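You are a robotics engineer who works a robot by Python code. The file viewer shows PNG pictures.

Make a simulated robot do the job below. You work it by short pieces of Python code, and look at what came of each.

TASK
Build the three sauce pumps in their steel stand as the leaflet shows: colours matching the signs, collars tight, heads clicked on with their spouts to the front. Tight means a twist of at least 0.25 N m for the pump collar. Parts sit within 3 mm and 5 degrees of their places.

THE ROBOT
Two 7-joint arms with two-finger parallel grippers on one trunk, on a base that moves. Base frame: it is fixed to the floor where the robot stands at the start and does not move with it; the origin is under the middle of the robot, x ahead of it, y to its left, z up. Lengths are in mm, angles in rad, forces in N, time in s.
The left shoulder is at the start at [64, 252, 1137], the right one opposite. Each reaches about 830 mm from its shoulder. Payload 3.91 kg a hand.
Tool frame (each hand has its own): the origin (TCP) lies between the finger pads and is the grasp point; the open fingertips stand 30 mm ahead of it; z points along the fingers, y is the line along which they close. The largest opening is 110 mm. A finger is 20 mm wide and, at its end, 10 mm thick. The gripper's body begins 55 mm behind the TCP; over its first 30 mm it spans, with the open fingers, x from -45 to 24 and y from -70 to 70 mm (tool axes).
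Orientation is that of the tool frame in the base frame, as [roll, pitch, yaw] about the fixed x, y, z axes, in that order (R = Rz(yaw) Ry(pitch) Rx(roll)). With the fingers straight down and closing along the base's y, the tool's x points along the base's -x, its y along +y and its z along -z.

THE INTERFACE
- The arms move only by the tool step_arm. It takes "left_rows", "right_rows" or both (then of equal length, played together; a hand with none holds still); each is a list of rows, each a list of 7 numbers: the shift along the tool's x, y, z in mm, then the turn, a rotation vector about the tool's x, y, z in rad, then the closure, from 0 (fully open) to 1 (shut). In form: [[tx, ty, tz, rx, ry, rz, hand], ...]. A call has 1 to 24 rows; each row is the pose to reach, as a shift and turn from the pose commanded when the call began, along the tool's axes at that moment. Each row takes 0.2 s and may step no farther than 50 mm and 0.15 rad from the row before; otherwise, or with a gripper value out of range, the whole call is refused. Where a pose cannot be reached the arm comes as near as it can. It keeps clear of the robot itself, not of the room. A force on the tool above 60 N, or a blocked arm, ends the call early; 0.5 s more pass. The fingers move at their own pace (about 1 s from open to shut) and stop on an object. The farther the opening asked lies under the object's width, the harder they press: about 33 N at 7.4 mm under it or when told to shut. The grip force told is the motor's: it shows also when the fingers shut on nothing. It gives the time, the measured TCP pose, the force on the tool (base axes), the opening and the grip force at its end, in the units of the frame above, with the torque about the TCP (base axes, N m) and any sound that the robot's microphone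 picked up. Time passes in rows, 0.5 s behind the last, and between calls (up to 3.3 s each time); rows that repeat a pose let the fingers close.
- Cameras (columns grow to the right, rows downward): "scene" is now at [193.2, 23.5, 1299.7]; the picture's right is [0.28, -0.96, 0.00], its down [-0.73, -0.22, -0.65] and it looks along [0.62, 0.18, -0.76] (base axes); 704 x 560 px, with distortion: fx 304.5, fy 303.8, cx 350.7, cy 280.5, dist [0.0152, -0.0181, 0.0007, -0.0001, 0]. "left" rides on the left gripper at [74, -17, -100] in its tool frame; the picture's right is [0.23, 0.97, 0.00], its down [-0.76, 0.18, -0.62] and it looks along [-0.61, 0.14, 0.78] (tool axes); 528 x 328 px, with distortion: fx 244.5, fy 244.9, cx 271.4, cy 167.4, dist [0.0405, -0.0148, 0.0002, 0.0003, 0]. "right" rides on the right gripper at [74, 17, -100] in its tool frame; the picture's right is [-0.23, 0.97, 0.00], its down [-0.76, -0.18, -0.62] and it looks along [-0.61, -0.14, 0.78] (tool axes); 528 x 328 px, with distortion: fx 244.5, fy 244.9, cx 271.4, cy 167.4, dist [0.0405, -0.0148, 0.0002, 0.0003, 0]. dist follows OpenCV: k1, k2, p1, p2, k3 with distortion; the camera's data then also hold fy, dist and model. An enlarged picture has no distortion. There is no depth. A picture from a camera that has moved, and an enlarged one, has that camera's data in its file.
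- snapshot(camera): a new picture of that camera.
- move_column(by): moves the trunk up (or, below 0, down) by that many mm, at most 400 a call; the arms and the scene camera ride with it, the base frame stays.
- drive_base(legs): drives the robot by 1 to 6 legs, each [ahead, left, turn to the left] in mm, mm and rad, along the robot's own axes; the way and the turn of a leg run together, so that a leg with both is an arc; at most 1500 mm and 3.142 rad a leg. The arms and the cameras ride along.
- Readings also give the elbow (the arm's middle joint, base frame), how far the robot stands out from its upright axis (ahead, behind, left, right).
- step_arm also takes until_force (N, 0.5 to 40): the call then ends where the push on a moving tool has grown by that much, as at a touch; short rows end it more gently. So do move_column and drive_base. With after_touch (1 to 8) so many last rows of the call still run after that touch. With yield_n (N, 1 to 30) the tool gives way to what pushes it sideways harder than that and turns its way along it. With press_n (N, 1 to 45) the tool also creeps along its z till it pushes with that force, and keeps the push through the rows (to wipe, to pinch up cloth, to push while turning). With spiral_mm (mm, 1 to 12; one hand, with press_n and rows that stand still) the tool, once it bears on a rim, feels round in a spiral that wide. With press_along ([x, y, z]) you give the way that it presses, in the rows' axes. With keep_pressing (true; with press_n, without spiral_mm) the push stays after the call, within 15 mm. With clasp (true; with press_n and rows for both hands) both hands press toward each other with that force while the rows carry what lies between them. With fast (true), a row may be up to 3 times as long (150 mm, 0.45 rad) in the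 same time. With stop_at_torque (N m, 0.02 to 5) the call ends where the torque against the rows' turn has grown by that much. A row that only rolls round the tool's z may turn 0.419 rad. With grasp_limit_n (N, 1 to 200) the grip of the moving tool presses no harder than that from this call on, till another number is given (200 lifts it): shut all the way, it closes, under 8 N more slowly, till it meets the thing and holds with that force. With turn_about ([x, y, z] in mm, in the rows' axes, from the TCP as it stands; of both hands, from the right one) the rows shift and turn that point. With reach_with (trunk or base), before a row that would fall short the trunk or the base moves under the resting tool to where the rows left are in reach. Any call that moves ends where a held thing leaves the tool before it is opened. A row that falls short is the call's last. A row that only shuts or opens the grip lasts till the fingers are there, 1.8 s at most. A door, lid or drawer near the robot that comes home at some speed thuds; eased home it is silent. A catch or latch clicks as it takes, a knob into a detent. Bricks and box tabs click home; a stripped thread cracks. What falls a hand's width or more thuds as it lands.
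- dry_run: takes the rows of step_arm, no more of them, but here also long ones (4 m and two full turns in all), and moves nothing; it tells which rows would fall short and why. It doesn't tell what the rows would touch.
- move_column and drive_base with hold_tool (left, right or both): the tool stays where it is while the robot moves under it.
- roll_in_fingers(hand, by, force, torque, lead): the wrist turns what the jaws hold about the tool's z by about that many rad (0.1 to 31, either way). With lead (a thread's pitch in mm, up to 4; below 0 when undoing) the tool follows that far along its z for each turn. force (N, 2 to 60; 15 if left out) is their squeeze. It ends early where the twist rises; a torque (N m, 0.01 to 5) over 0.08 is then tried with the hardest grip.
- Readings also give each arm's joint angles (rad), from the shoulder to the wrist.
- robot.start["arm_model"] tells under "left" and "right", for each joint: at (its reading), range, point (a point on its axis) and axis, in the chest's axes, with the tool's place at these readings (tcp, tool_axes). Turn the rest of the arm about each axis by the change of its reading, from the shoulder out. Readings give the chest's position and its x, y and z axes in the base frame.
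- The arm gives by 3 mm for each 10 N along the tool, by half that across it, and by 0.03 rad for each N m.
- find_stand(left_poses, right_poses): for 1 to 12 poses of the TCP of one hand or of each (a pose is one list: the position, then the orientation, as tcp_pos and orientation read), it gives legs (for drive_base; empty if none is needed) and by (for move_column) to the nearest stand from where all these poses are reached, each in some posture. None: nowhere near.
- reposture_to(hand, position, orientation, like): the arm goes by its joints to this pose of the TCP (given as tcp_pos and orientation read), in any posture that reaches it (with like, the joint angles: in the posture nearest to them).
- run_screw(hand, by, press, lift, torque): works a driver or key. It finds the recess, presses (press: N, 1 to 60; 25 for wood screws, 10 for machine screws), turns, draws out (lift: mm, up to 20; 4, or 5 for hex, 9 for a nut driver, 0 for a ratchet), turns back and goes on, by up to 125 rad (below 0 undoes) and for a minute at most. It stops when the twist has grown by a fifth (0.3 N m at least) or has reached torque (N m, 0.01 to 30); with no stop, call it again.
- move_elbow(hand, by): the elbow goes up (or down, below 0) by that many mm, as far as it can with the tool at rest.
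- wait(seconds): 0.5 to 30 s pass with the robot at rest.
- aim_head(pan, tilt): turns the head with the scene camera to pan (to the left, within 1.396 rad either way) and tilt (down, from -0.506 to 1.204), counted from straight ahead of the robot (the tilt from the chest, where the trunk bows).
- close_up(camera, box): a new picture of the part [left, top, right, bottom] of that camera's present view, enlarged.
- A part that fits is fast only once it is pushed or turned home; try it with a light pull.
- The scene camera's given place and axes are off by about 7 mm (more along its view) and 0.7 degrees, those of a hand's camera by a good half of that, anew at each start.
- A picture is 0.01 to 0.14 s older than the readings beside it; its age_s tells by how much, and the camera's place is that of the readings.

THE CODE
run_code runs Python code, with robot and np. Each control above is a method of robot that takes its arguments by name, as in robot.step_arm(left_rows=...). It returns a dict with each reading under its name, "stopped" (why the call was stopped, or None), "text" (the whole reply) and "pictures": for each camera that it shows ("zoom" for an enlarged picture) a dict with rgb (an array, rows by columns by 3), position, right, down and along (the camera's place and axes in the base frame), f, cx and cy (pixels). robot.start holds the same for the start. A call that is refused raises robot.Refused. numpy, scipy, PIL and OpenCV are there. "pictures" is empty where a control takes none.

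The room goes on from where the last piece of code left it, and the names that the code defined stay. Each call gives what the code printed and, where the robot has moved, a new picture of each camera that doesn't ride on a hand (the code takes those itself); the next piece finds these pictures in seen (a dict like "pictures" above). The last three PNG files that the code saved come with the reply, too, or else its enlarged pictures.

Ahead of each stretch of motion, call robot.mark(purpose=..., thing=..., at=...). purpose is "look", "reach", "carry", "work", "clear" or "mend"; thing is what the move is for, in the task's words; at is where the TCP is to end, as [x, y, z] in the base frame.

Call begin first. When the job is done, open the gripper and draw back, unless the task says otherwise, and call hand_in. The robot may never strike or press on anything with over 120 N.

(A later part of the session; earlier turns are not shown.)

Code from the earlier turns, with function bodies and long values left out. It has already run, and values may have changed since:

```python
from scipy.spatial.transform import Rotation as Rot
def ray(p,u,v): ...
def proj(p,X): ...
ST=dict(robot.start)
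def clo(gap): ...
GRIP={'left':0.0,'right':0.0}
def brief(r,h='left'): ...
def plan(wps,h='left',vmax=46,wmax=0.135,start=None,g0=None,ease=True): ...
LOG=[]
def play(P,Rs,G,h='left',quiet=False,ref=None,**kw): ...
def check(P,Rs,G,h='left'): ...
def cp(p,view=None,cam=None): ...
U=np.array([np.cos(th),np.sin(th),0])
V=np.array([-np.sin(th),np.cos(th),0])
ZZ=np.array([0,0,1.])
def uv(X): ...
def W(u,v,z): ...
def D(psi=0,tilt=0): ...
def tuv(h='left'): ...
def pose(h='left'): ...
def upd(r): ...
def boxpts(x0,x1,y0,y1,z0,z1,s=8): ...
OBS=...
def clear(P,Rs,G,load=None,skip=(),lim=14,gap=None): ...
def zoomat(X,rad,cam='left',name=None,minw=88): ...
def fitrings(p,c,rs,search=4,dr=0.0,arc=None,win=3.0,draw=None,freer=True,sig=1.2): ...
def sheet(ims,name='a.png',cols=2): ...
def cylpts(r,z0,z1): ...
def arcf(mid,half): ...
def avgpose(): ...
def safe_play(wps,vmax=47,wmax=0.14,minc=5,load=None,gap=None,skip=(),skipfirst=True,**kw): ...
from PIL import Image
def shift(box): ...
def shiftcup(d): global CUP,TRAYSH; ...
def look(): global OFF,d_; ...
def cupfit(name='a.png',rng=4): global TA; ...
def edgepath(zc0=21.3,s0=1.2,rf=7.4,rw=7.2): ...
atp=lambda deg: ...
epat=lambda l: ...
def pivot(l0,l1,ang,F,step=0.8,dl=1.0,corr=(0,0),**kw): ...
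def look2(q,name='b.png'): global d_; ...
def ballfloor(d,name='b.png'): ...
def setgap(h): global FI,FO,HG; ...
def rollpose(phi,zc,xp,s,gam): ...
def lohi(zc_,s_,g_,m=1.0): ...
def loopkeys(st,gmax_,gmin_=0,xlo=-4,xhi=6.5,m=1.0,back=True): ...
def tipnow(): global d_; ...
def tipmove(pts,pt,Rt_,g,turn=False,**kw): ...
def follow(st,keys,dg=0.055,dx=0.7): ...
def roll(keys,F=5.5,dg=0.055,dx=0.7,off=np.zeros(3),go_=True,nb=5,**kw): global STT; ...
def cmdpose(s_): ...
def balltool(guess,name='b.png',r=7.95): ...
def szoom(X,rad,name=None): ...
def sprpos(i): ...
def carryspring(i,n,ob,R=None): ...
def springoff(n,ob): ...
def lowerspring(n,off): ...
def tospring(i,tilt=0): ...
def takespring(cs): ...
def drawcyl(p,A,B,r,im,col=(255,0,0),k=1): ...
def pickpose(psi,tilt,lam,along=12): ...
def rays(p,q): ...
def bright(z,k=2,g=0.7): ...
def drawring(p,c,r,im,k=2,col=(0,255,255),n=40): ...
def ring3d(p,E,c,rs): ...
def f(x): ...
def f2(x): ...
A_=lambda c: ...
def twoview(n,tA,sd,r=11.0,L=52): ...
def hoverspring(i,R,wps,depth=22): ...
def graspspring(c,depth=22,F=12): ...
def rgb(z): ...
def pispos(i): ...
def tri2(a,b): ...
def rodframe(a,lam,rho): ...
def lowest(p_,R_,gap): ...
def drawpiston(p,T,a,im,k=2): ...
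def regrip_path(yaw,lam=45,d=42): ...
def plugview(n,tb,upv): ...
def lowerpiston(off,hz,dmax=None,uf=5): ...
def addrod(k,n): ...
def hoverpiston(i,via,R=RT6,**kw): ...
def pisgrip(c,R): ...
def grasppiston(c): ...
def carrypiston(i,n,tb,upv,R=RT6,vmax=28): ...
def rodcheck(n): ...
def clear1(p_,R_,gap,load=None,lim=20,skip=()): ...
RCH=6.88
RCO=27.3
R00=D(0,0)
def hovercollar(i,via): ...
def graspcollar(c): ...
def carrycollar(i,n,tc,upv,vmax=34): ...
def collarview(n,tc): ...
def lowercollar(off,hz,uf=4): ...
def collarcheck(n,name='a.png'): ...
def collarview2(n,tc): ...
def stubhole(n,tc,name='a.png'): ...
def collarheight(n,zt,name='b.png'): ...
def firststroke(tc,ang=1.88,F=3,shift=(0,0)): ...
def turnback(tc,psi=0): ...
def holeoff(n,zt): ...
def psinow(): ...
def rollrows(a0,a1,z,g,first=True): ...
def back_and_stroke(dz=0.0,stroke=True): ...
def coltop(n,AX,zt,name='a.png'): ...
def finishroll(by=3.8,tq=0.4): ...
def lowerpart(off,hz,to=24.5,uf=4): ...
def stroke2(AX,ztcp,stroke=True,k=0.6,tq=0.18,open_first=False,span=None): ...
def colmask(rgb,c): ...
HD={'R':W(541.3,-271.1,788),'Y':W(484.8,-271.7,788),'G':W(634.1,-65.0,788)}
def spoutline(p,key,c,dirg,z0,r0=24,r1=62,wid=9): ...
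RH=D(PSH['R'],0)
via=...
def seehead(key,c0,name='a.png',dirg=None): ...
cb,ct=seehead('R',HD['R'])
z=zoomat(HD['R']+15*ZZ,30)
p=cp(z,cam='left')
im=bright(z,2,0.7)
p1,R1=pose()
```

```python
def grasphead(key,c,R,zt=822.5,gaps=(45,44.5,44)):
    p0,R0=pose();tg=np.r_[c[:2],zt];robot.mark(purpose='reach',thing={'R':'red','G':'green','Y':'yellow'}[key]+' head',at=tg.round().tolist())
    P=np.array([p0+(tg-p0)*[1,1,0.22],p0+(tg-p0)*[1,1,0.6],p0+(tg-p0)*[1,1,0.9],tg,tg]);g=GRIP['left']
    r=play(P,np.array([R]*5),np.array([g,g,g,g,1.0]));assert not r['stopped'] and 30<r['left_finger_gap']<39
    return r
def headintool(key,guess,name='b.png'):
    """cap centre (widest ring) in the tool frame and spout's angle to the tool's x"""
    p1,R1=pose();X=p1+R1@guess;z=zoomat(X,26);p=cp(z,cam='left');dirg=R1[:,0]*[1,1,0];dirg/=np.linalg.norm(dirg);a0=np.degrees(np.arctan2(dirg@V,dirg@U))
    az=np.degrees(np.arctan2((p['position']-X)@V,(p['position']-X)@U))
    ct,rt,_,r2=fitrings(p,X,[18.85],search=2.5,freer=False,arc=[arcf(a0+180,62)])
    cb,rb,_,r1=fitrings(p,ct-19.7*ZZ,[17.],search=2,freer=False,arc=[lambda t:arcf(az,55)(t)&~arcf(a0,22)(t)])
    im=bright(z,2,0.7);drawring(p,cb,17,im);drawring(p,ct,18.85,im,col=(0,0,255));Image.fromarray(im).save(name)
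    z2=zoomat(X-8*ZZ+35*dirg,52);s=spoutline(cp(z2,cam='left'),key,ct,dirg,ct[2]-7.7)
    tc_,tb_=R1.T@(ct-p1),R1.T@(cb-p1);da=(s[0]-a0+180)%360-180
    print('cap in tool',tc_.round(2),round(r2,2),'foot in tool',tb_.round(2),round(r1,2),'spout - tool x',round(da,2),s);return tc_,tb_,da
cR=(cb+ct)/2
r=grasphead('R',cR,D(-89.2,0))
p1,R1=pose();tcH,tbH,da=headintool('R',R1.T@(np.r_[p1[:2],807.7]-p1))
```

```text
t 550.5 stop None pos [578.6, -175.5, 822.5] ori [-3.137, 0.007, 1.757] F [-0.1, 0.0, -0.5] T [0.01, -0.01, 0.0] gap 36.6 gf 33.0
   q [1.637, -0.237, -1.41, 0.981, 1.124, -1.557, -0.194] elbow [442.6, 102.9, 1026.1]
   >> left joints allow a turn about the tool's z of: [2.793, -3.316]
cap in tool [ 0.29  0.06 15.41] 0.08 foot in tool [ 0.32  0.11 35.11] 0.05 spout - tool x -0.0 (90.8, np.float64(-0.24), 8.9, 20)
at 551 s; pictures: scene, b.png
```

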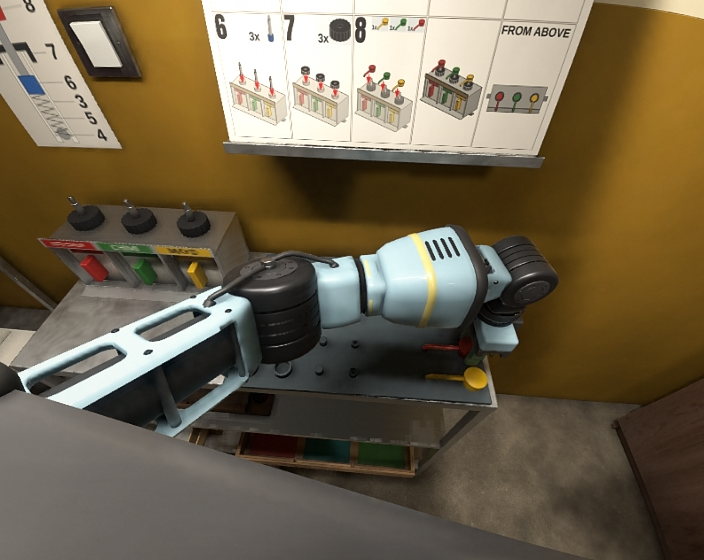

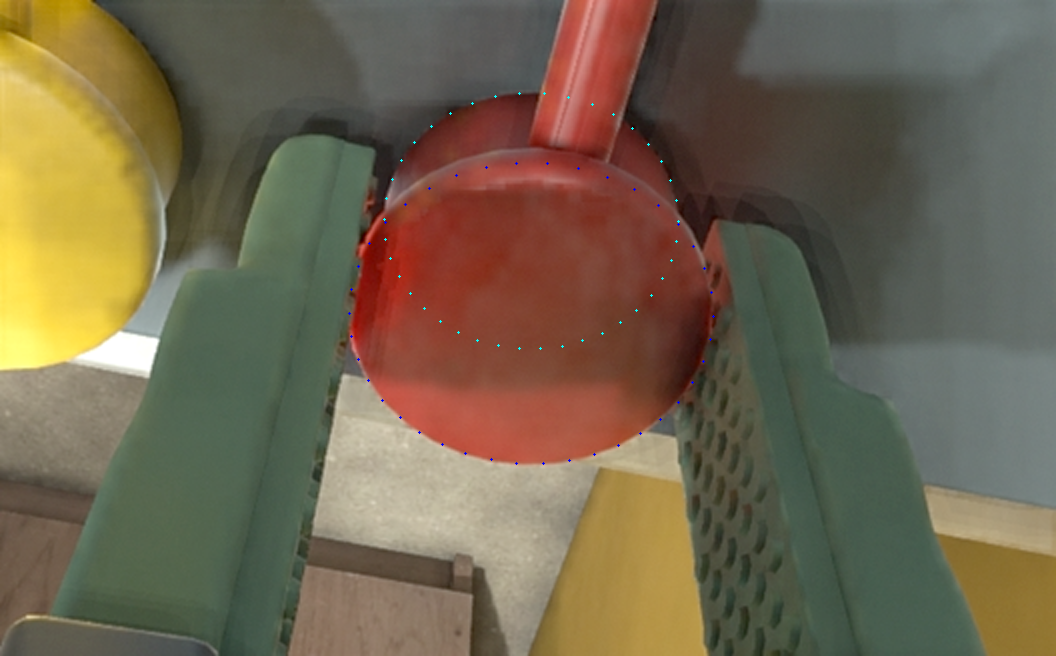

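```python
AX={'R':W(700.7,473,0),'G':W(699.7,365,0),'Y':W(698.9,256.7,0)};NAME={'R':'red head','G':'green head','Y':'yellow head'}
def headload(tb,a=0):
    sp=boxpts(17,82,-5,5,tb[2]-17,tb[2]-1,4)@Rot.from_euler('z',a).as_matrix().T
    return np.vstack([cylpts(18.8,tb[2]-23,tb[2]),cylpts(9,tb[2]-0.5,tb[2]),cylpts(2,tb[2]-0.5,tb[2]),sp])+tb*[1,1,0]
for k_ in ('hR','spR'): OBS.pop(k_,None)
p0,R0=pose();u_,v_,z_=uv(p0)
tg=AX['R']+(976+8)*ZZ-R00@tbH;ut,vt,zt=uv(tg)
wps=[(W(u_,v_+2,z_+26),None,None),(W(545,v_+75,z_+50),D(-84,0),None),(W(555,60,900),D(-50,0),None),(W(590,290,985),D(-14,0),None),(W(ut-55,vt-28,zt+7),R00,None),(W(ut-8,vt-2,zt+5),None,None),(tg,None,None)]
P,Rs,G=plan(wps,vmax=36);cl=clear(P,Rs,G,load=headload(tbH),gap=37,lim=20,skip=('mat','table'));ck=check(P,Rs,G);print(len(P),cl,ck)
assert 'every row' in ck and all(v[0]>4 for v in cl[0].values())
robot.mark(purpose='carry',thing='red head',at=tg.round().tolist())
r=play(P,Rs,G);assert not r['stopped']
zs,ps=szoom(AX['R']+975*ZZ,45);z=zoomat(AX['R']+965*ZZ,45)
Image.fromarray(bright(zs,2,0.7)).save('a.png');Image.fromarray(bright(z,2,0.7)).save('b.png')
```

```text
25 ({('finger', 'hY'): (8.1, 0), ('load', 'hY'): (18.0, 0), ('load', 'rod2'): (7.0, 24), ('finger', 'rod2'): (17.3, 24)}, 'wrist dist', 388, 602) every row is in reach
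t 556.5 stop None pos [608.6, 587.6, 1019.2] ori [3.137, 0.003, -2.965] F [0.3, 0.1, -0.3] T [0.01, -0.02, 0.01] gap 36.6 gf 32.9
   q [1.848, 1.075, -0.955, 0.915, 1.208, -1.869, -0.066] elbow [324.9, 489.8, 1129.1]
   >> left joints allow a turn about the tool's z of: [2.967, -3.142]
at 556 s; pictures: scene, a.png, b.png
```

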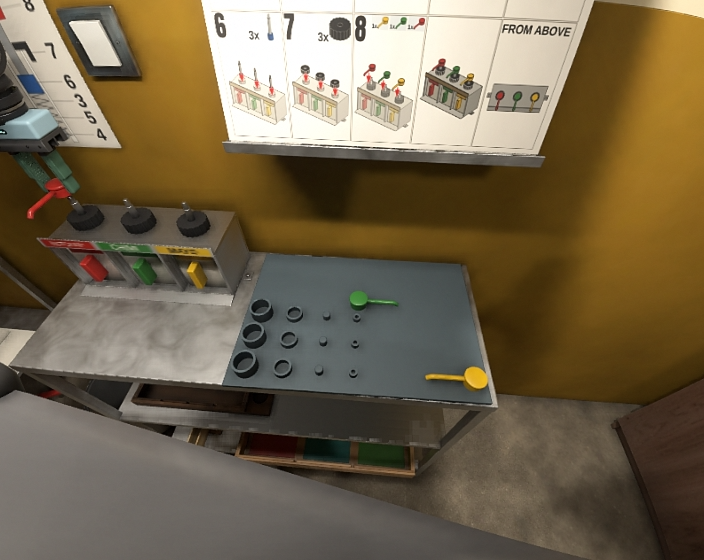

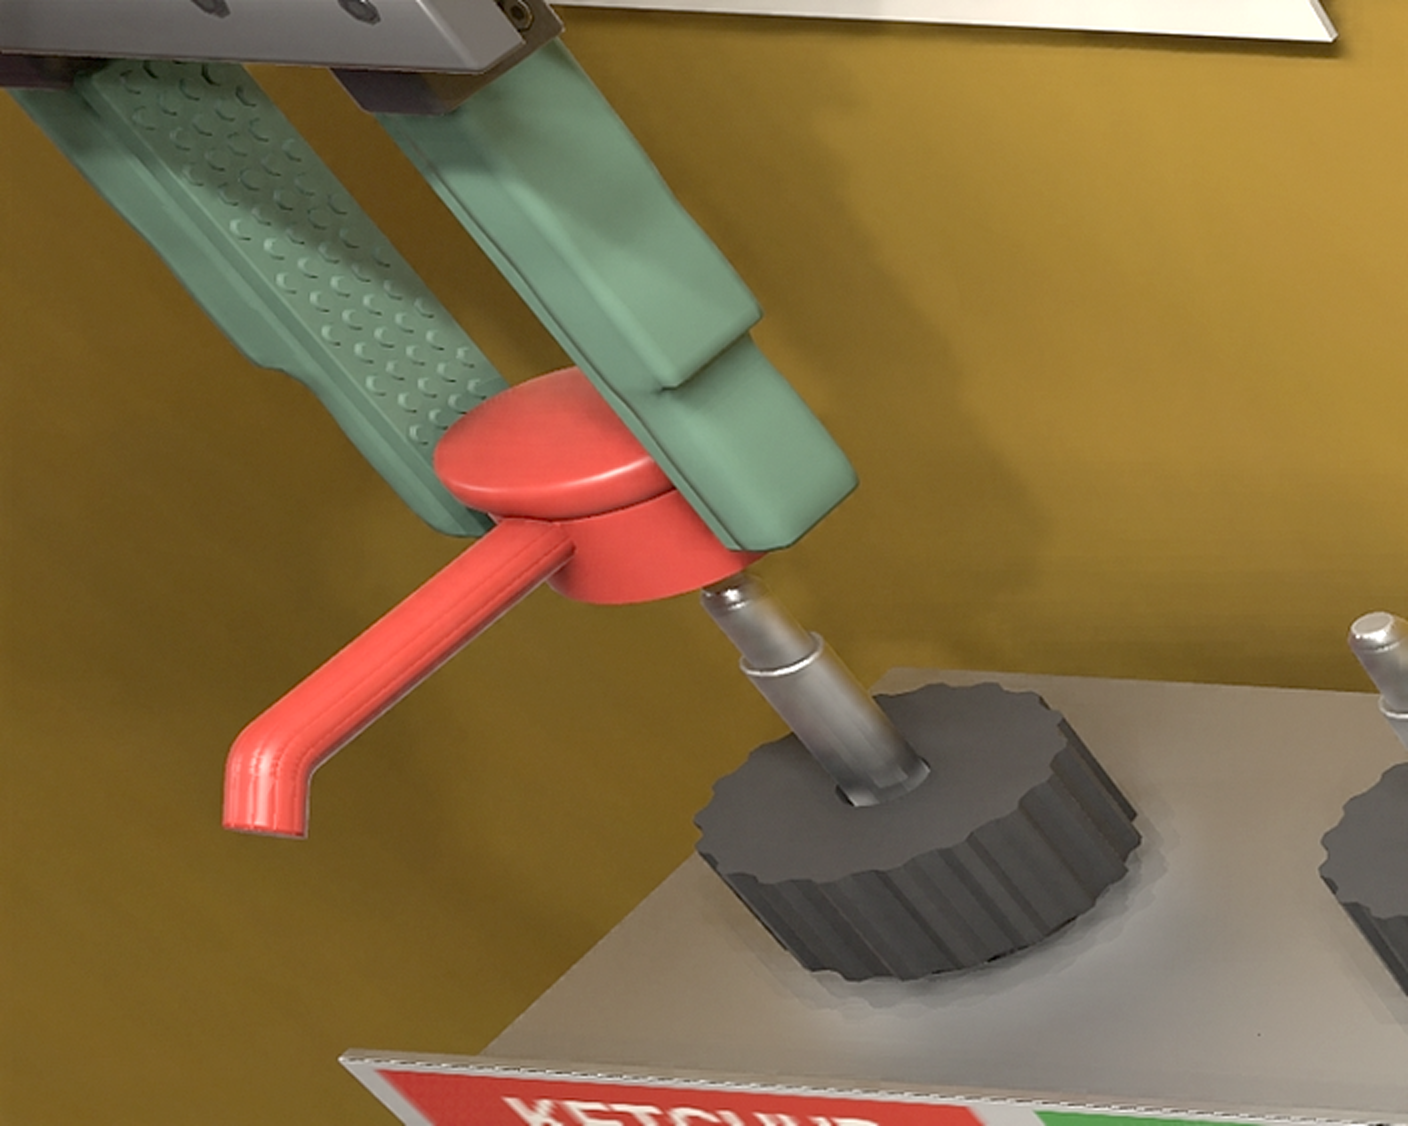

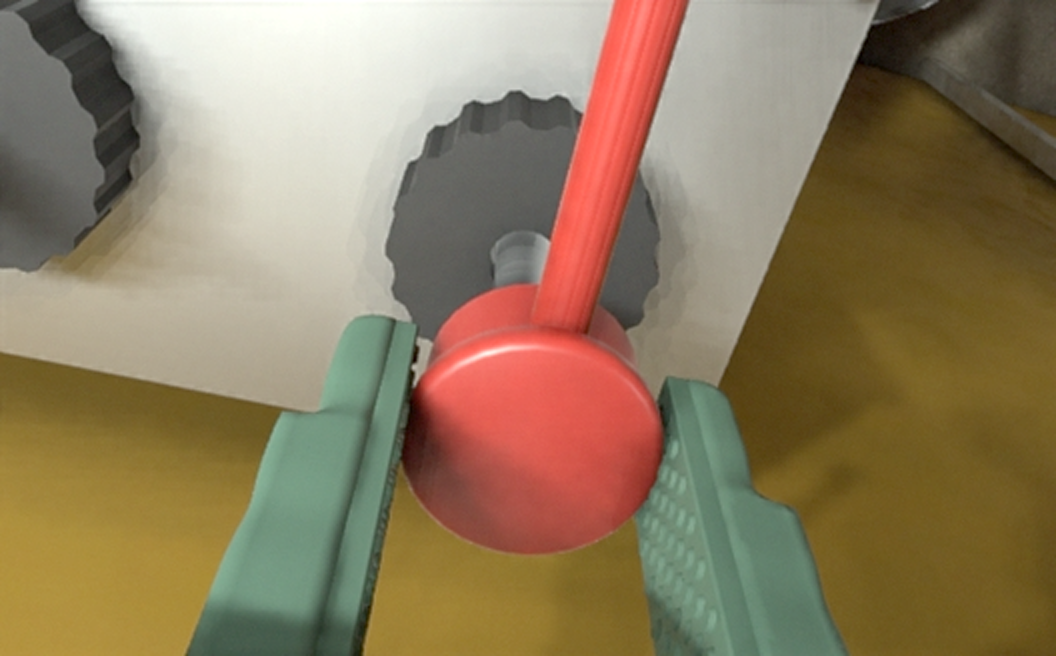

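```python
def headview(key,tcH,name='a.png'):
    tc_,tb_,da=headintool(key,tcH,name='c.png');p1,R1=pose();foot=p1+R1@tb_;A_=AX[key]
    z=zoomat(A_+936*ZZ,22);p=cp(z,cam='left');az=np.degrees(np.arctan2((p['position']-A_)@V,(p['position']-A_)@U))
    h_,_,_,r1=fitrings(p,A_+936*ZZ,[RCH],search=2.5,freer=False,arc=[arcf(az+32,55)],win=2.5)
    im=bright(z,2,0.6);drawring(p,h_,RCH,im,col=(255,255,0));drawring(p,h_,RCO,im,n=72)
    print('hand: foot - collar hole',uv(foot-h_),round(r1,2),'foot z',round(foot[2],1),'lean',np.degrees(uv(R1[:,2]*100)[:2]/100).round(2),'psi',round(psinow(),1))
    zs,ps=szoom(A_+965*ZZ,40);az=np.degrees(np.arctan2((ps['position']-A_)@V,(ps['position']-A_)@U))
    hs,_,_,r2=fitrings(ps,A_+936*ZZ,[RCH],search=2.5,freer=False,arc=[arcf(az,105)],win=2)
    ss,_,_,r3=fitrings(ps,A_+961.7*ZZ,[5.7],search=2.5,freer=False,arc=[arcf(az,100)],win=2)
    fs,_,_,r4=fitrings(ps,foot,[17.],search=3,freer=False,arc=[arcf(az-15,58)],win=2)
    d=(A_-ps['position'])*[1,1,0];d/=np.linalg.norm(d);n=np.cross(ZZ,d)
    print('scene: hole',uv(hs),'shoulder',uv(ss),'foot',uv(fs),np.round([r2,r3,r4],2),'| across view: foot-hole',round((fs-hs)@n,2),'shoulder-hole',round((ss-hs)@n,2),'along',round((fs-hs)@d,2),round((ss-hs)@d,2),'n',uv(n*10)/10)
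    im2=bright(zs,2,0.6);drawring(ps,hs,RCH,im2,col=(255,255,0));drawring(ps,ss,5.7,im2,col=(255,0,0),n=24);drawring(ps,fs,17,im2);c_=(proj(ps,A_+962*ZZ)[0]*2).astype(int)
    sheet([im2[max(0,c_[1]-328):c_[1]+328,max(0,c_[0]-400):c_[0]+400],im[:,128:928]],name=name)
    return foot,h_,hs,ss,fs,n,d,da
foot,h_,hs,ss,fs,n_,d_,da=headview('R',tcH)
```

```text
cap in tool [ 0.2   0.51 15.41] 0.07 foot in tool [2.800e-01 2.000e-02 3.511e+01] 0.0 spout - tool x -0.46 (179.92, np.float64(0.74), 8.1, 20)
hand: foot - collar hole [-1.4  1.2 48.6] 0.01 foot z 984.6 lean [0.29 0.11] psi 0.4
scene: hole [699.9 473.2 936. ] shoulder [699.  471.5 961.7] foot [697.3 472.  984.6] [0.11 0.11 0.1 ] | across view: foot-hole 1.28 shoulder-hole -0.37 along -2.57 -1.89 n [-0.78  0.62  0.  ]
at 556 s; pictures: c.png, a.png
```

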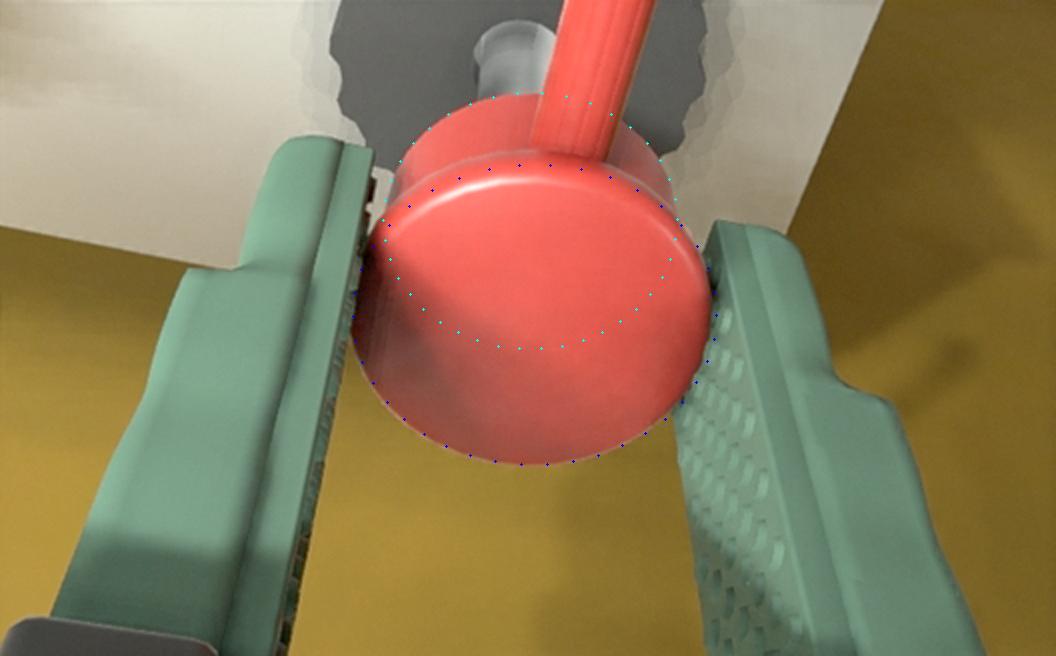

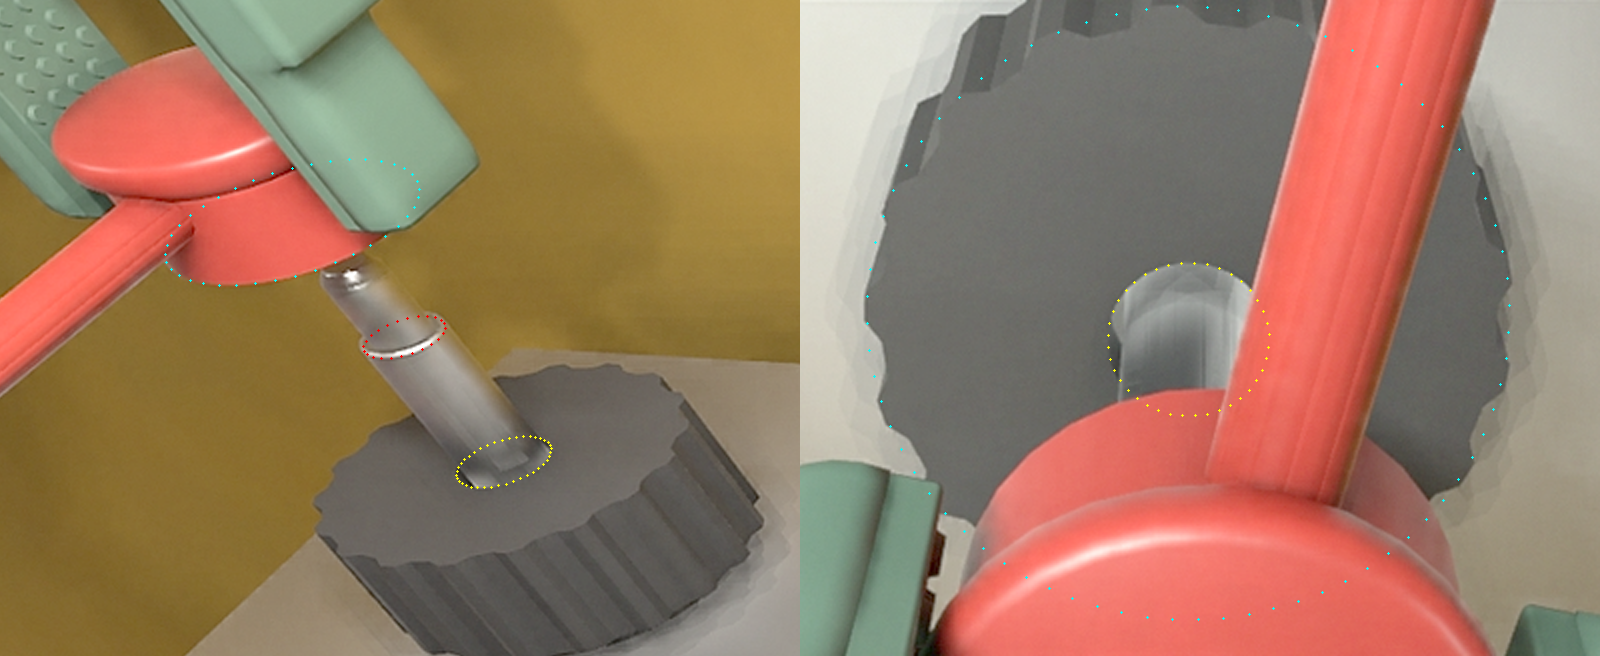

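```python
def lowerhead(key,shift,hz,uf=3,R=None):
    p0,R0=pose();q=p0+np.array(shift);ds=np.r_[2,np.arange(5,hz+22,3.5)];R=R0 if R is None else R
    P=np.array([q-x_*ZZ for x_ in ds]);robot.mark(purpose='carry',thing=NAME[key],at=(q-(hz+14)*ZZ).round().tolist())
    z0=avgpose()[0][2];r=play(P,np.array([R]*len(P)),np.ones(len(P)),until_force=uf);print('foot now',round(avgpose()[0][2]-z0+hz,1),'from the stub top');return r
def headpic(key,name='a.png'):
    zs,ps=szoom(AX[key]+958*ZZ,40);im2=bright(zs,2,0.6);c_=(proj(ps,AX[key]+958*ZZ)[0]*2).astype(int)
    drawring(ps,AX[key]+936*ZZ,RCH,im2,col=(255,255,0));drawring(ps,AX[key]+961.7*ZZ,5.7,im2,col=(0,255,255),n=24)
    z=zoomat(pose()[0]-20*ZZ,36)
    sheet([im2[max(0,c_[1]-328):c_[1]+328,max(0,c_[0]-400):c_[0]+400],bright(z,2,0.6)[:,128:928]],name=name)
r=lowerhead('R',W(1.7,-1.0,0),8.3)
headpic('R')
```

```text
t 558.3 stop stopped in row 7 (left hand): the force on the tool changed by as much as was asked; the commanded pose now lies on the row's line, as far along as the tool got pos [610.1, 585.1, 1005.9] ori [3.137, 0.003, -2.965] F [-0.1, -0.2, -0.5] T [0.03, -0.01, 0.02] gap 36.6 gf 33.0
   q [1.812, 1.077, -0.948, 0.925, 1.215, -1.843, -0.058] elbow [324.4, 487.8, 1121.4]
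   >> left joints allow a turn about the tool's z of: [2.967, -3.142] | stopped in row 7 (left hand): the force on the tool changed by as much as was asked; the commanded pose now lies on the row's line, as far along as the tool got
foot now -5.8 from the stub top
at 558 s; pictures: scene, a.png
```

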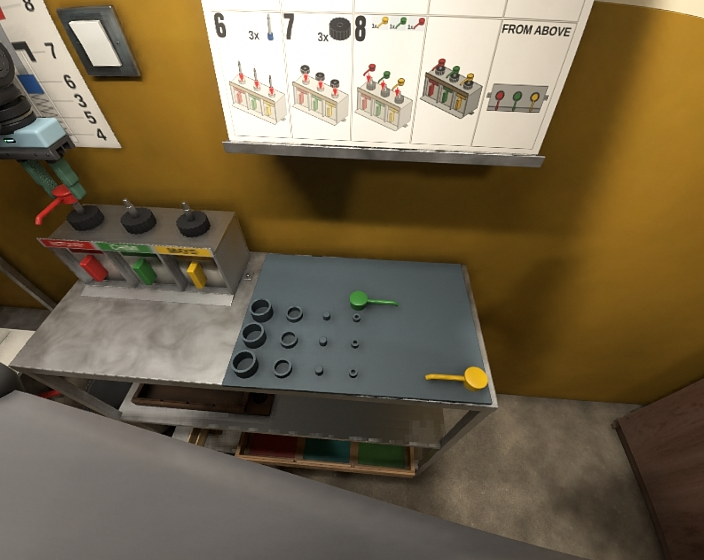

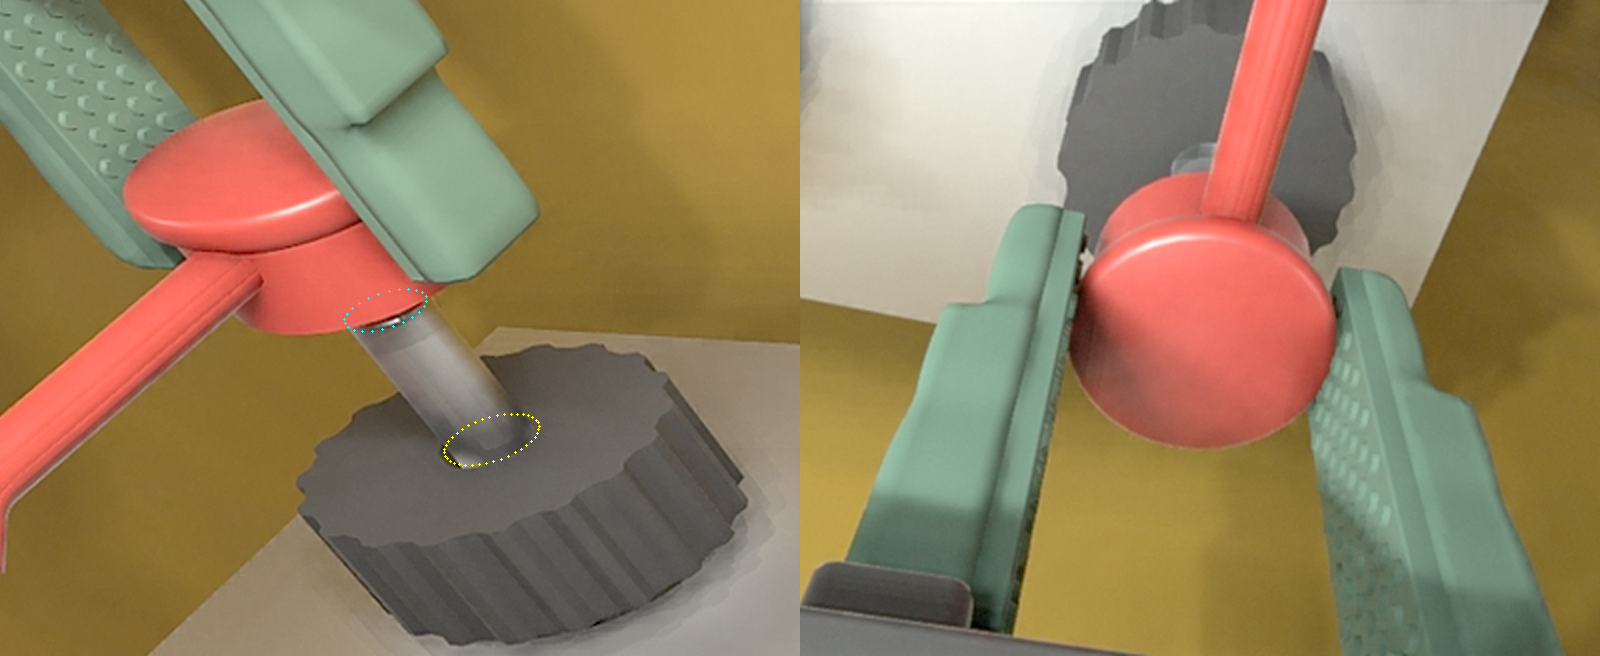

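```python
def presshead(key,d=22,uf=20,step=3.2):
    p0,R0=avgpose();n=int(np.ceil(d/step));robot.mark(purpose='work',thing=NAME[key],at=(p0-d*ZZ).round().tolist())
    r=upd(robot.step_arm(left_rows=[[0,0,float(d*(i+1)/n),0,0,0,1.0] for i in range(n)],until_force=uf));LOG.append(r);brief(r);print('tcp',uv(avgpose()[0]),'went',round(p0[2]-avgpose()[0][2],1));return r
r=presshead('R')
headpic('R')
```

```text
t 560.3 stop stopped in row 7 (left hand): the force on the tool changed by as much as was asked; the commanded pose now lies on the row's line, as far along as the tool got pos [610.3, 585.6, 997.6] ori [3.136, 0.003, -2.965] F [0.2, 2.2, 2.5] T [0.06, -0.06, -0.03] gap 36.6 gf 32.8
   q [1.789, 1.077, -0.937, 0.93, 1.215, -1.827, -0.054] elbow [323.1, 486.9, 1117.0]
   >> left joints allow a turn about the tool's z of: [2.967, -3.142] | heard: snap | stopped in row 7 (left hand): the force on the tool changed by as much as was asked; the commanded pose now lies on the row's line, as far along as the tool got
tcp [702.9 471.5 997.6] went 7.7
at 560 s; pictures: scene, a.png
```

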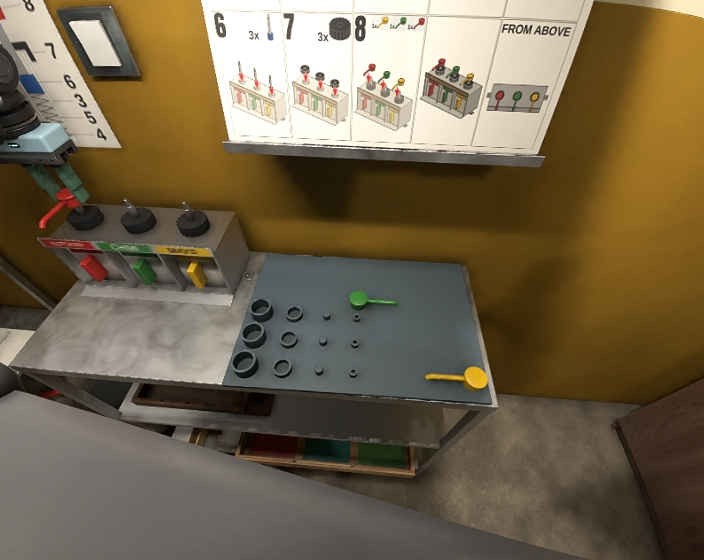

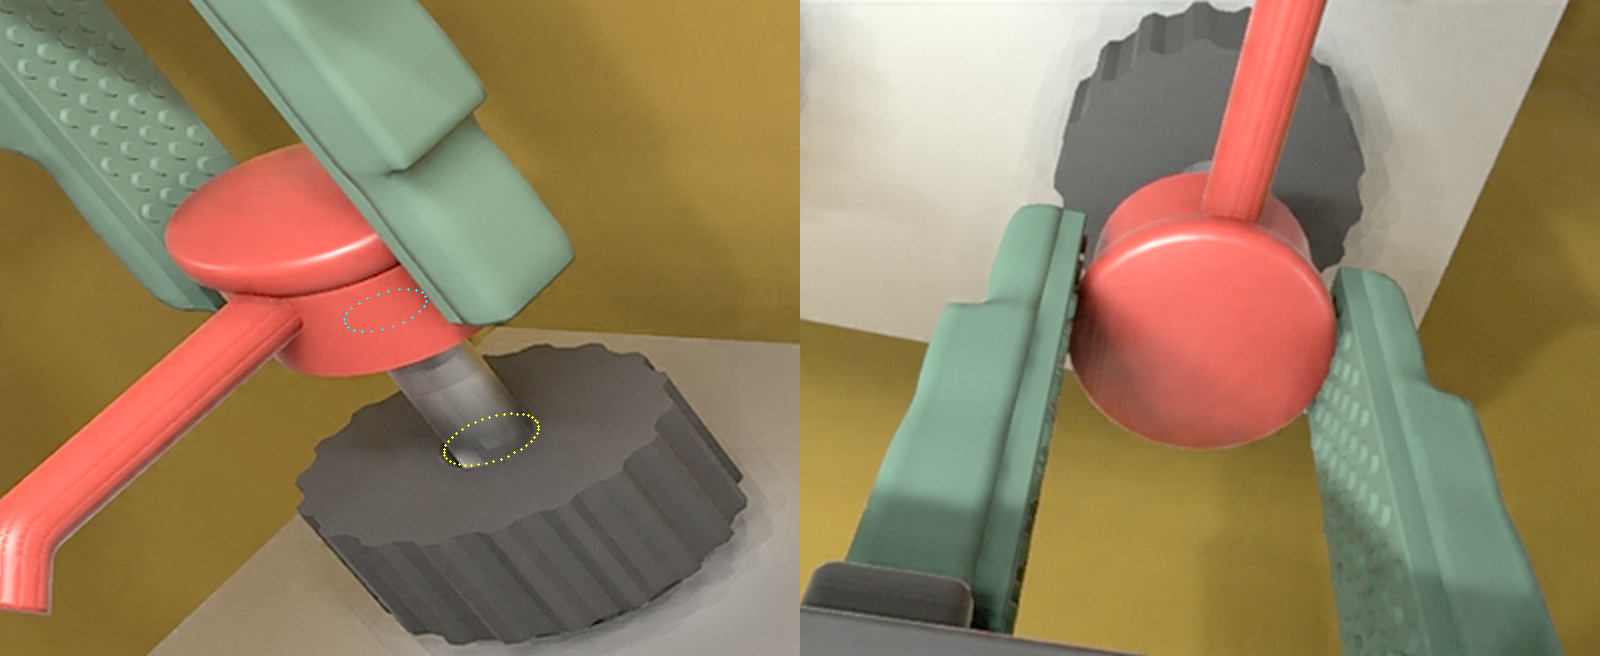

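```python
def pullhead(key,d=5,uf=6,n=4):
    p0,R0=avgpose();F=np.array(ST['left_force'],float)*[1,1,0];s=R0.T@(F*0.15);robot.mark(purpose='work',thing=NAME[key],at=(p0+d*ZZ).round().tolist())
    r=upd(robot.step_arm(left_rows=[[float(s[0]),float(s[1]),float(-d*(i+1)/n),0,0,0,1.0] for i in range(n)],until_force=uf));LOG.append(r);brief(r);print('tcp',uv(avgpose()[0]),'rose',round(avgpose()[0][2]-p0[2],1));return r
r=pullhead('R')
headpic('R')
```

```text
t 561.6 stop None pos [609.6, 585.8, 999.8] ori [3.137, 0.003, -2.965] F [0.5, 0.3, -1.9] T [0.02, -0.01, 0.0] gap 36.6 gf 33.2
   q [1.796, 1.077, -0.935, 0.929, 1.213, -1.836, -0.056] elbow [324.6, 490.9, 1117.3]
   >> left joints allow a turn about the tool's z of: [2.967, -3.142]
tcp [ 702.4  471.2 1000.6] rose 3.0
at 562 s; pictures: scene, a.png
```

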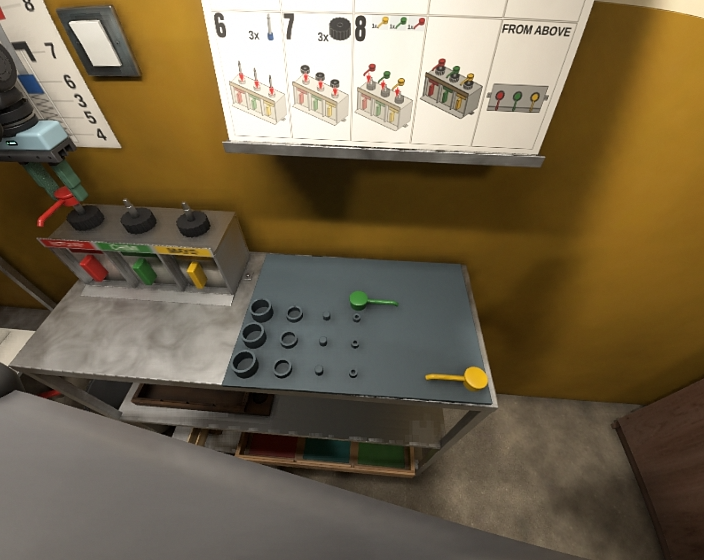

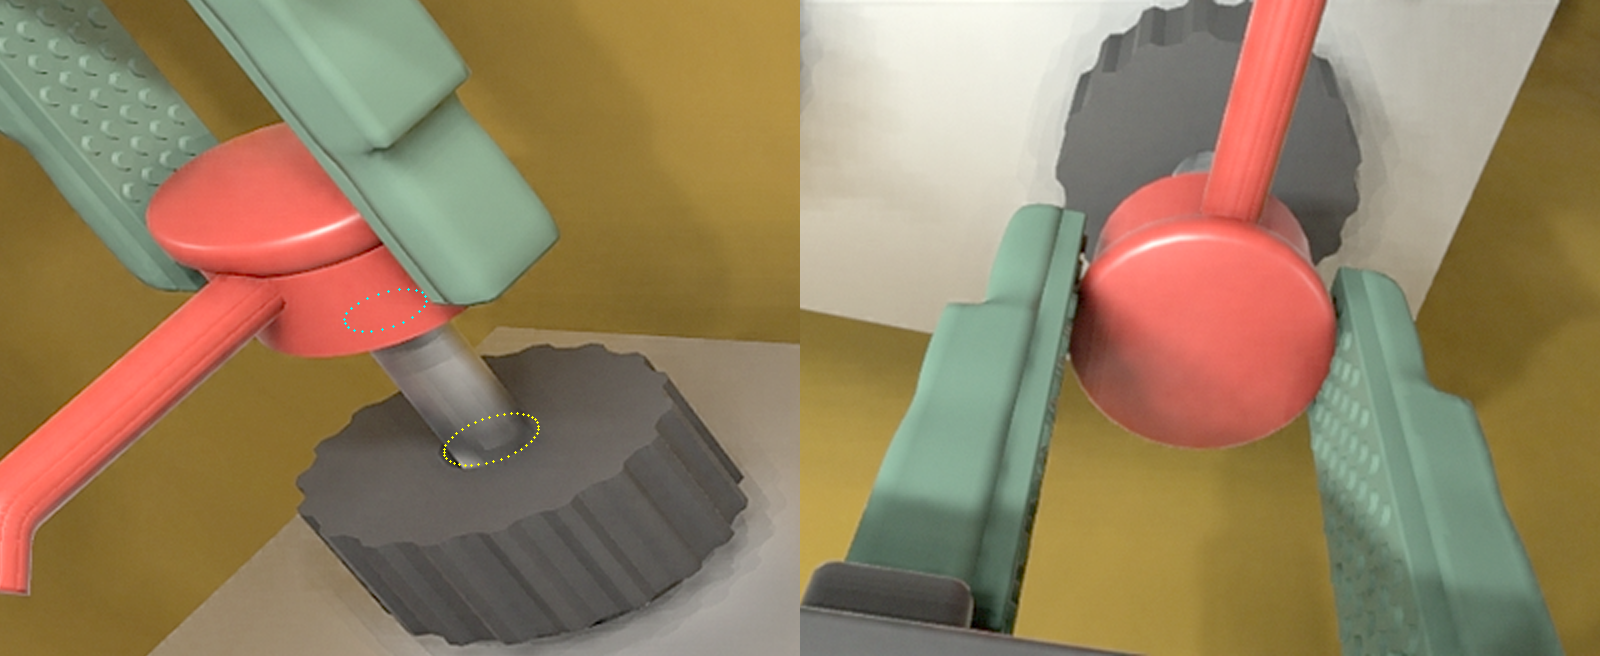

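```python
r=pullhead('R',d=7,uf=3.5,n=4)
headpic('R')
```

```text
t 562.8 stop None pos [610.1, 586.6, 1007.1] ori [3.137, 0.003, -2.965] F [0.0, -1.2, -0.9] T [0.02, 0.02, -0.02] gap 36.6 gf 33.5
   q [1.813, 1.072, -0.935, 0.922, 1.204, -1.852, -0.061] elbow [327.3, 485.9, 1123.7]
   >> left joints allow a turn about the tool's z of: [2.967, -3.142]
tcp [ 702.4  471.8 1007.6] rose 7.0
at 563 s; pictures: scene, a.png
```

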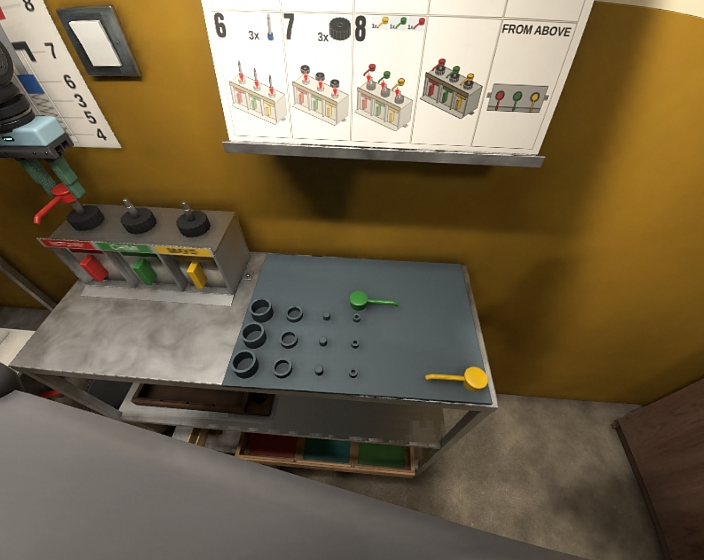

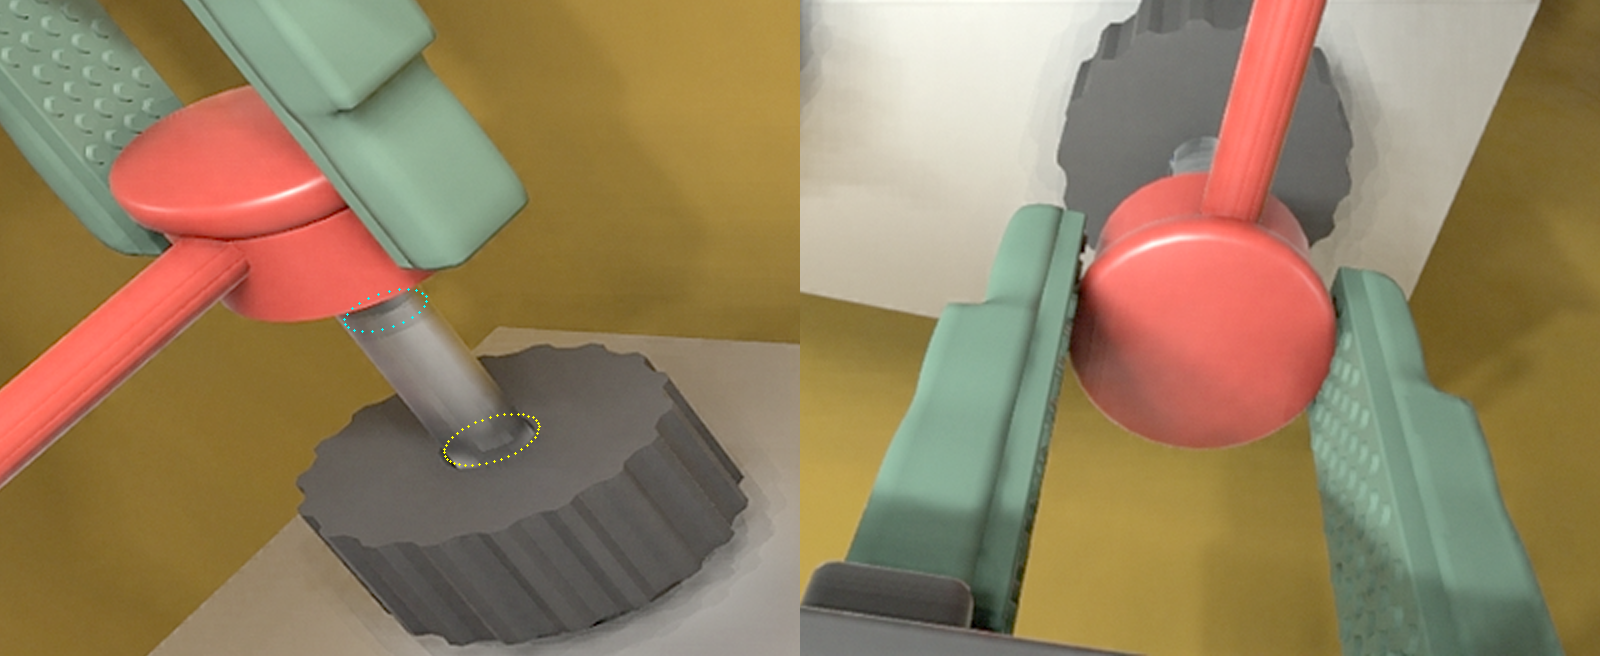

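```python
def sethead(key,zt=998.0):
    p0,R0=avgpose();s=R0.T@((AX[key]-p0-R0@tbH)*[0.6,0.6,0]);d=p0[2]-zt;robot.mark(purpose='clear',thing=NAME[key],at=np.r_[p0[:2],zt].round().tolist())
    rows=[[float(s[0]*f),float(s[1]*f),float(d*f),0,0,0,1.0] for f in (0.35,0.75,1.0)]+[[float(s[0]),float(s[1]),float(d),0,0,0,clo(52)]]
    r=upd(robot.step_arm(left_rows=rows));GRIP['left']=clo(52);LOG.append(r);brief(r);print('tcp',uv(avgpose()[0]));return r
r=sethead('R')
def headcheck(key,name='a.png',zf=962.0):
    A_=AX[key];zs,ps=szoom(A_+965*ZZ-25*U,50);az=np.degrees(np.arctan2((ps['position']-A_)@V,(ps['position']-A_)@U))
    fs,_,_,r4=fitrings(ps,A_+zf*ZZ,[17.],search=4,freer=False,arc=[arcf(az-15,58)],win=2);hs,_,_,r2=fitrings(ps,A_+936*ZZ,[RCH],search=2.5,freer=False,arc=[arcf(az,105)],win=2)
    im2=bright(zs,2,0.6);drawring(ps,hs,RCH,im2,col=(255,255,0));drawring(ps,fs,17,im2);Image.fromarray(im2).save(name);print('scene foot',uv(fs),'hole',uv(hs))
headcheck('R')
p1,R1=pose();tc_,tb_,da=headintool('R',R1.T@(AX['R']+981.9*ZZ-p1));print('spout off the front by',round(da+psinow(),2),'foot',uv(p1+R1@tb_))
```

```text
t 564.0 stop None pos [609.0, 586.7, 997.5] ori [-3.14, 0.004, -2.966] F [-0.1, -1.2, -0.3] T [-0.04, 0.01, -0.02] gap 52.3 gf 0.1
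   q [1.785, 1.079, -0.929, 0.929, 1.216, -1.831, -0.059] elbow [323.6, 489.7, 1116.7]
   >> left joints allow a turn about the tool's z of: [2.967, -3.142]
tcp [701.5 472.5 997.6]
scene foot [699.1 472.4 962. ] hole [699.8 473.2 936. ]
cap in tool [-0.51  0.86 15.88] 0.07 foot in tool [1.000e-02 8.000e-01 3.557e+01] 0.0 spout - tool x -0.6 (179.55, np.float64(0.41), 8.1, 20)
spout off the front by -0.45 foot [701.9 473.  962.2]
at 564 s; pictures: scene, a.png, b.png
```

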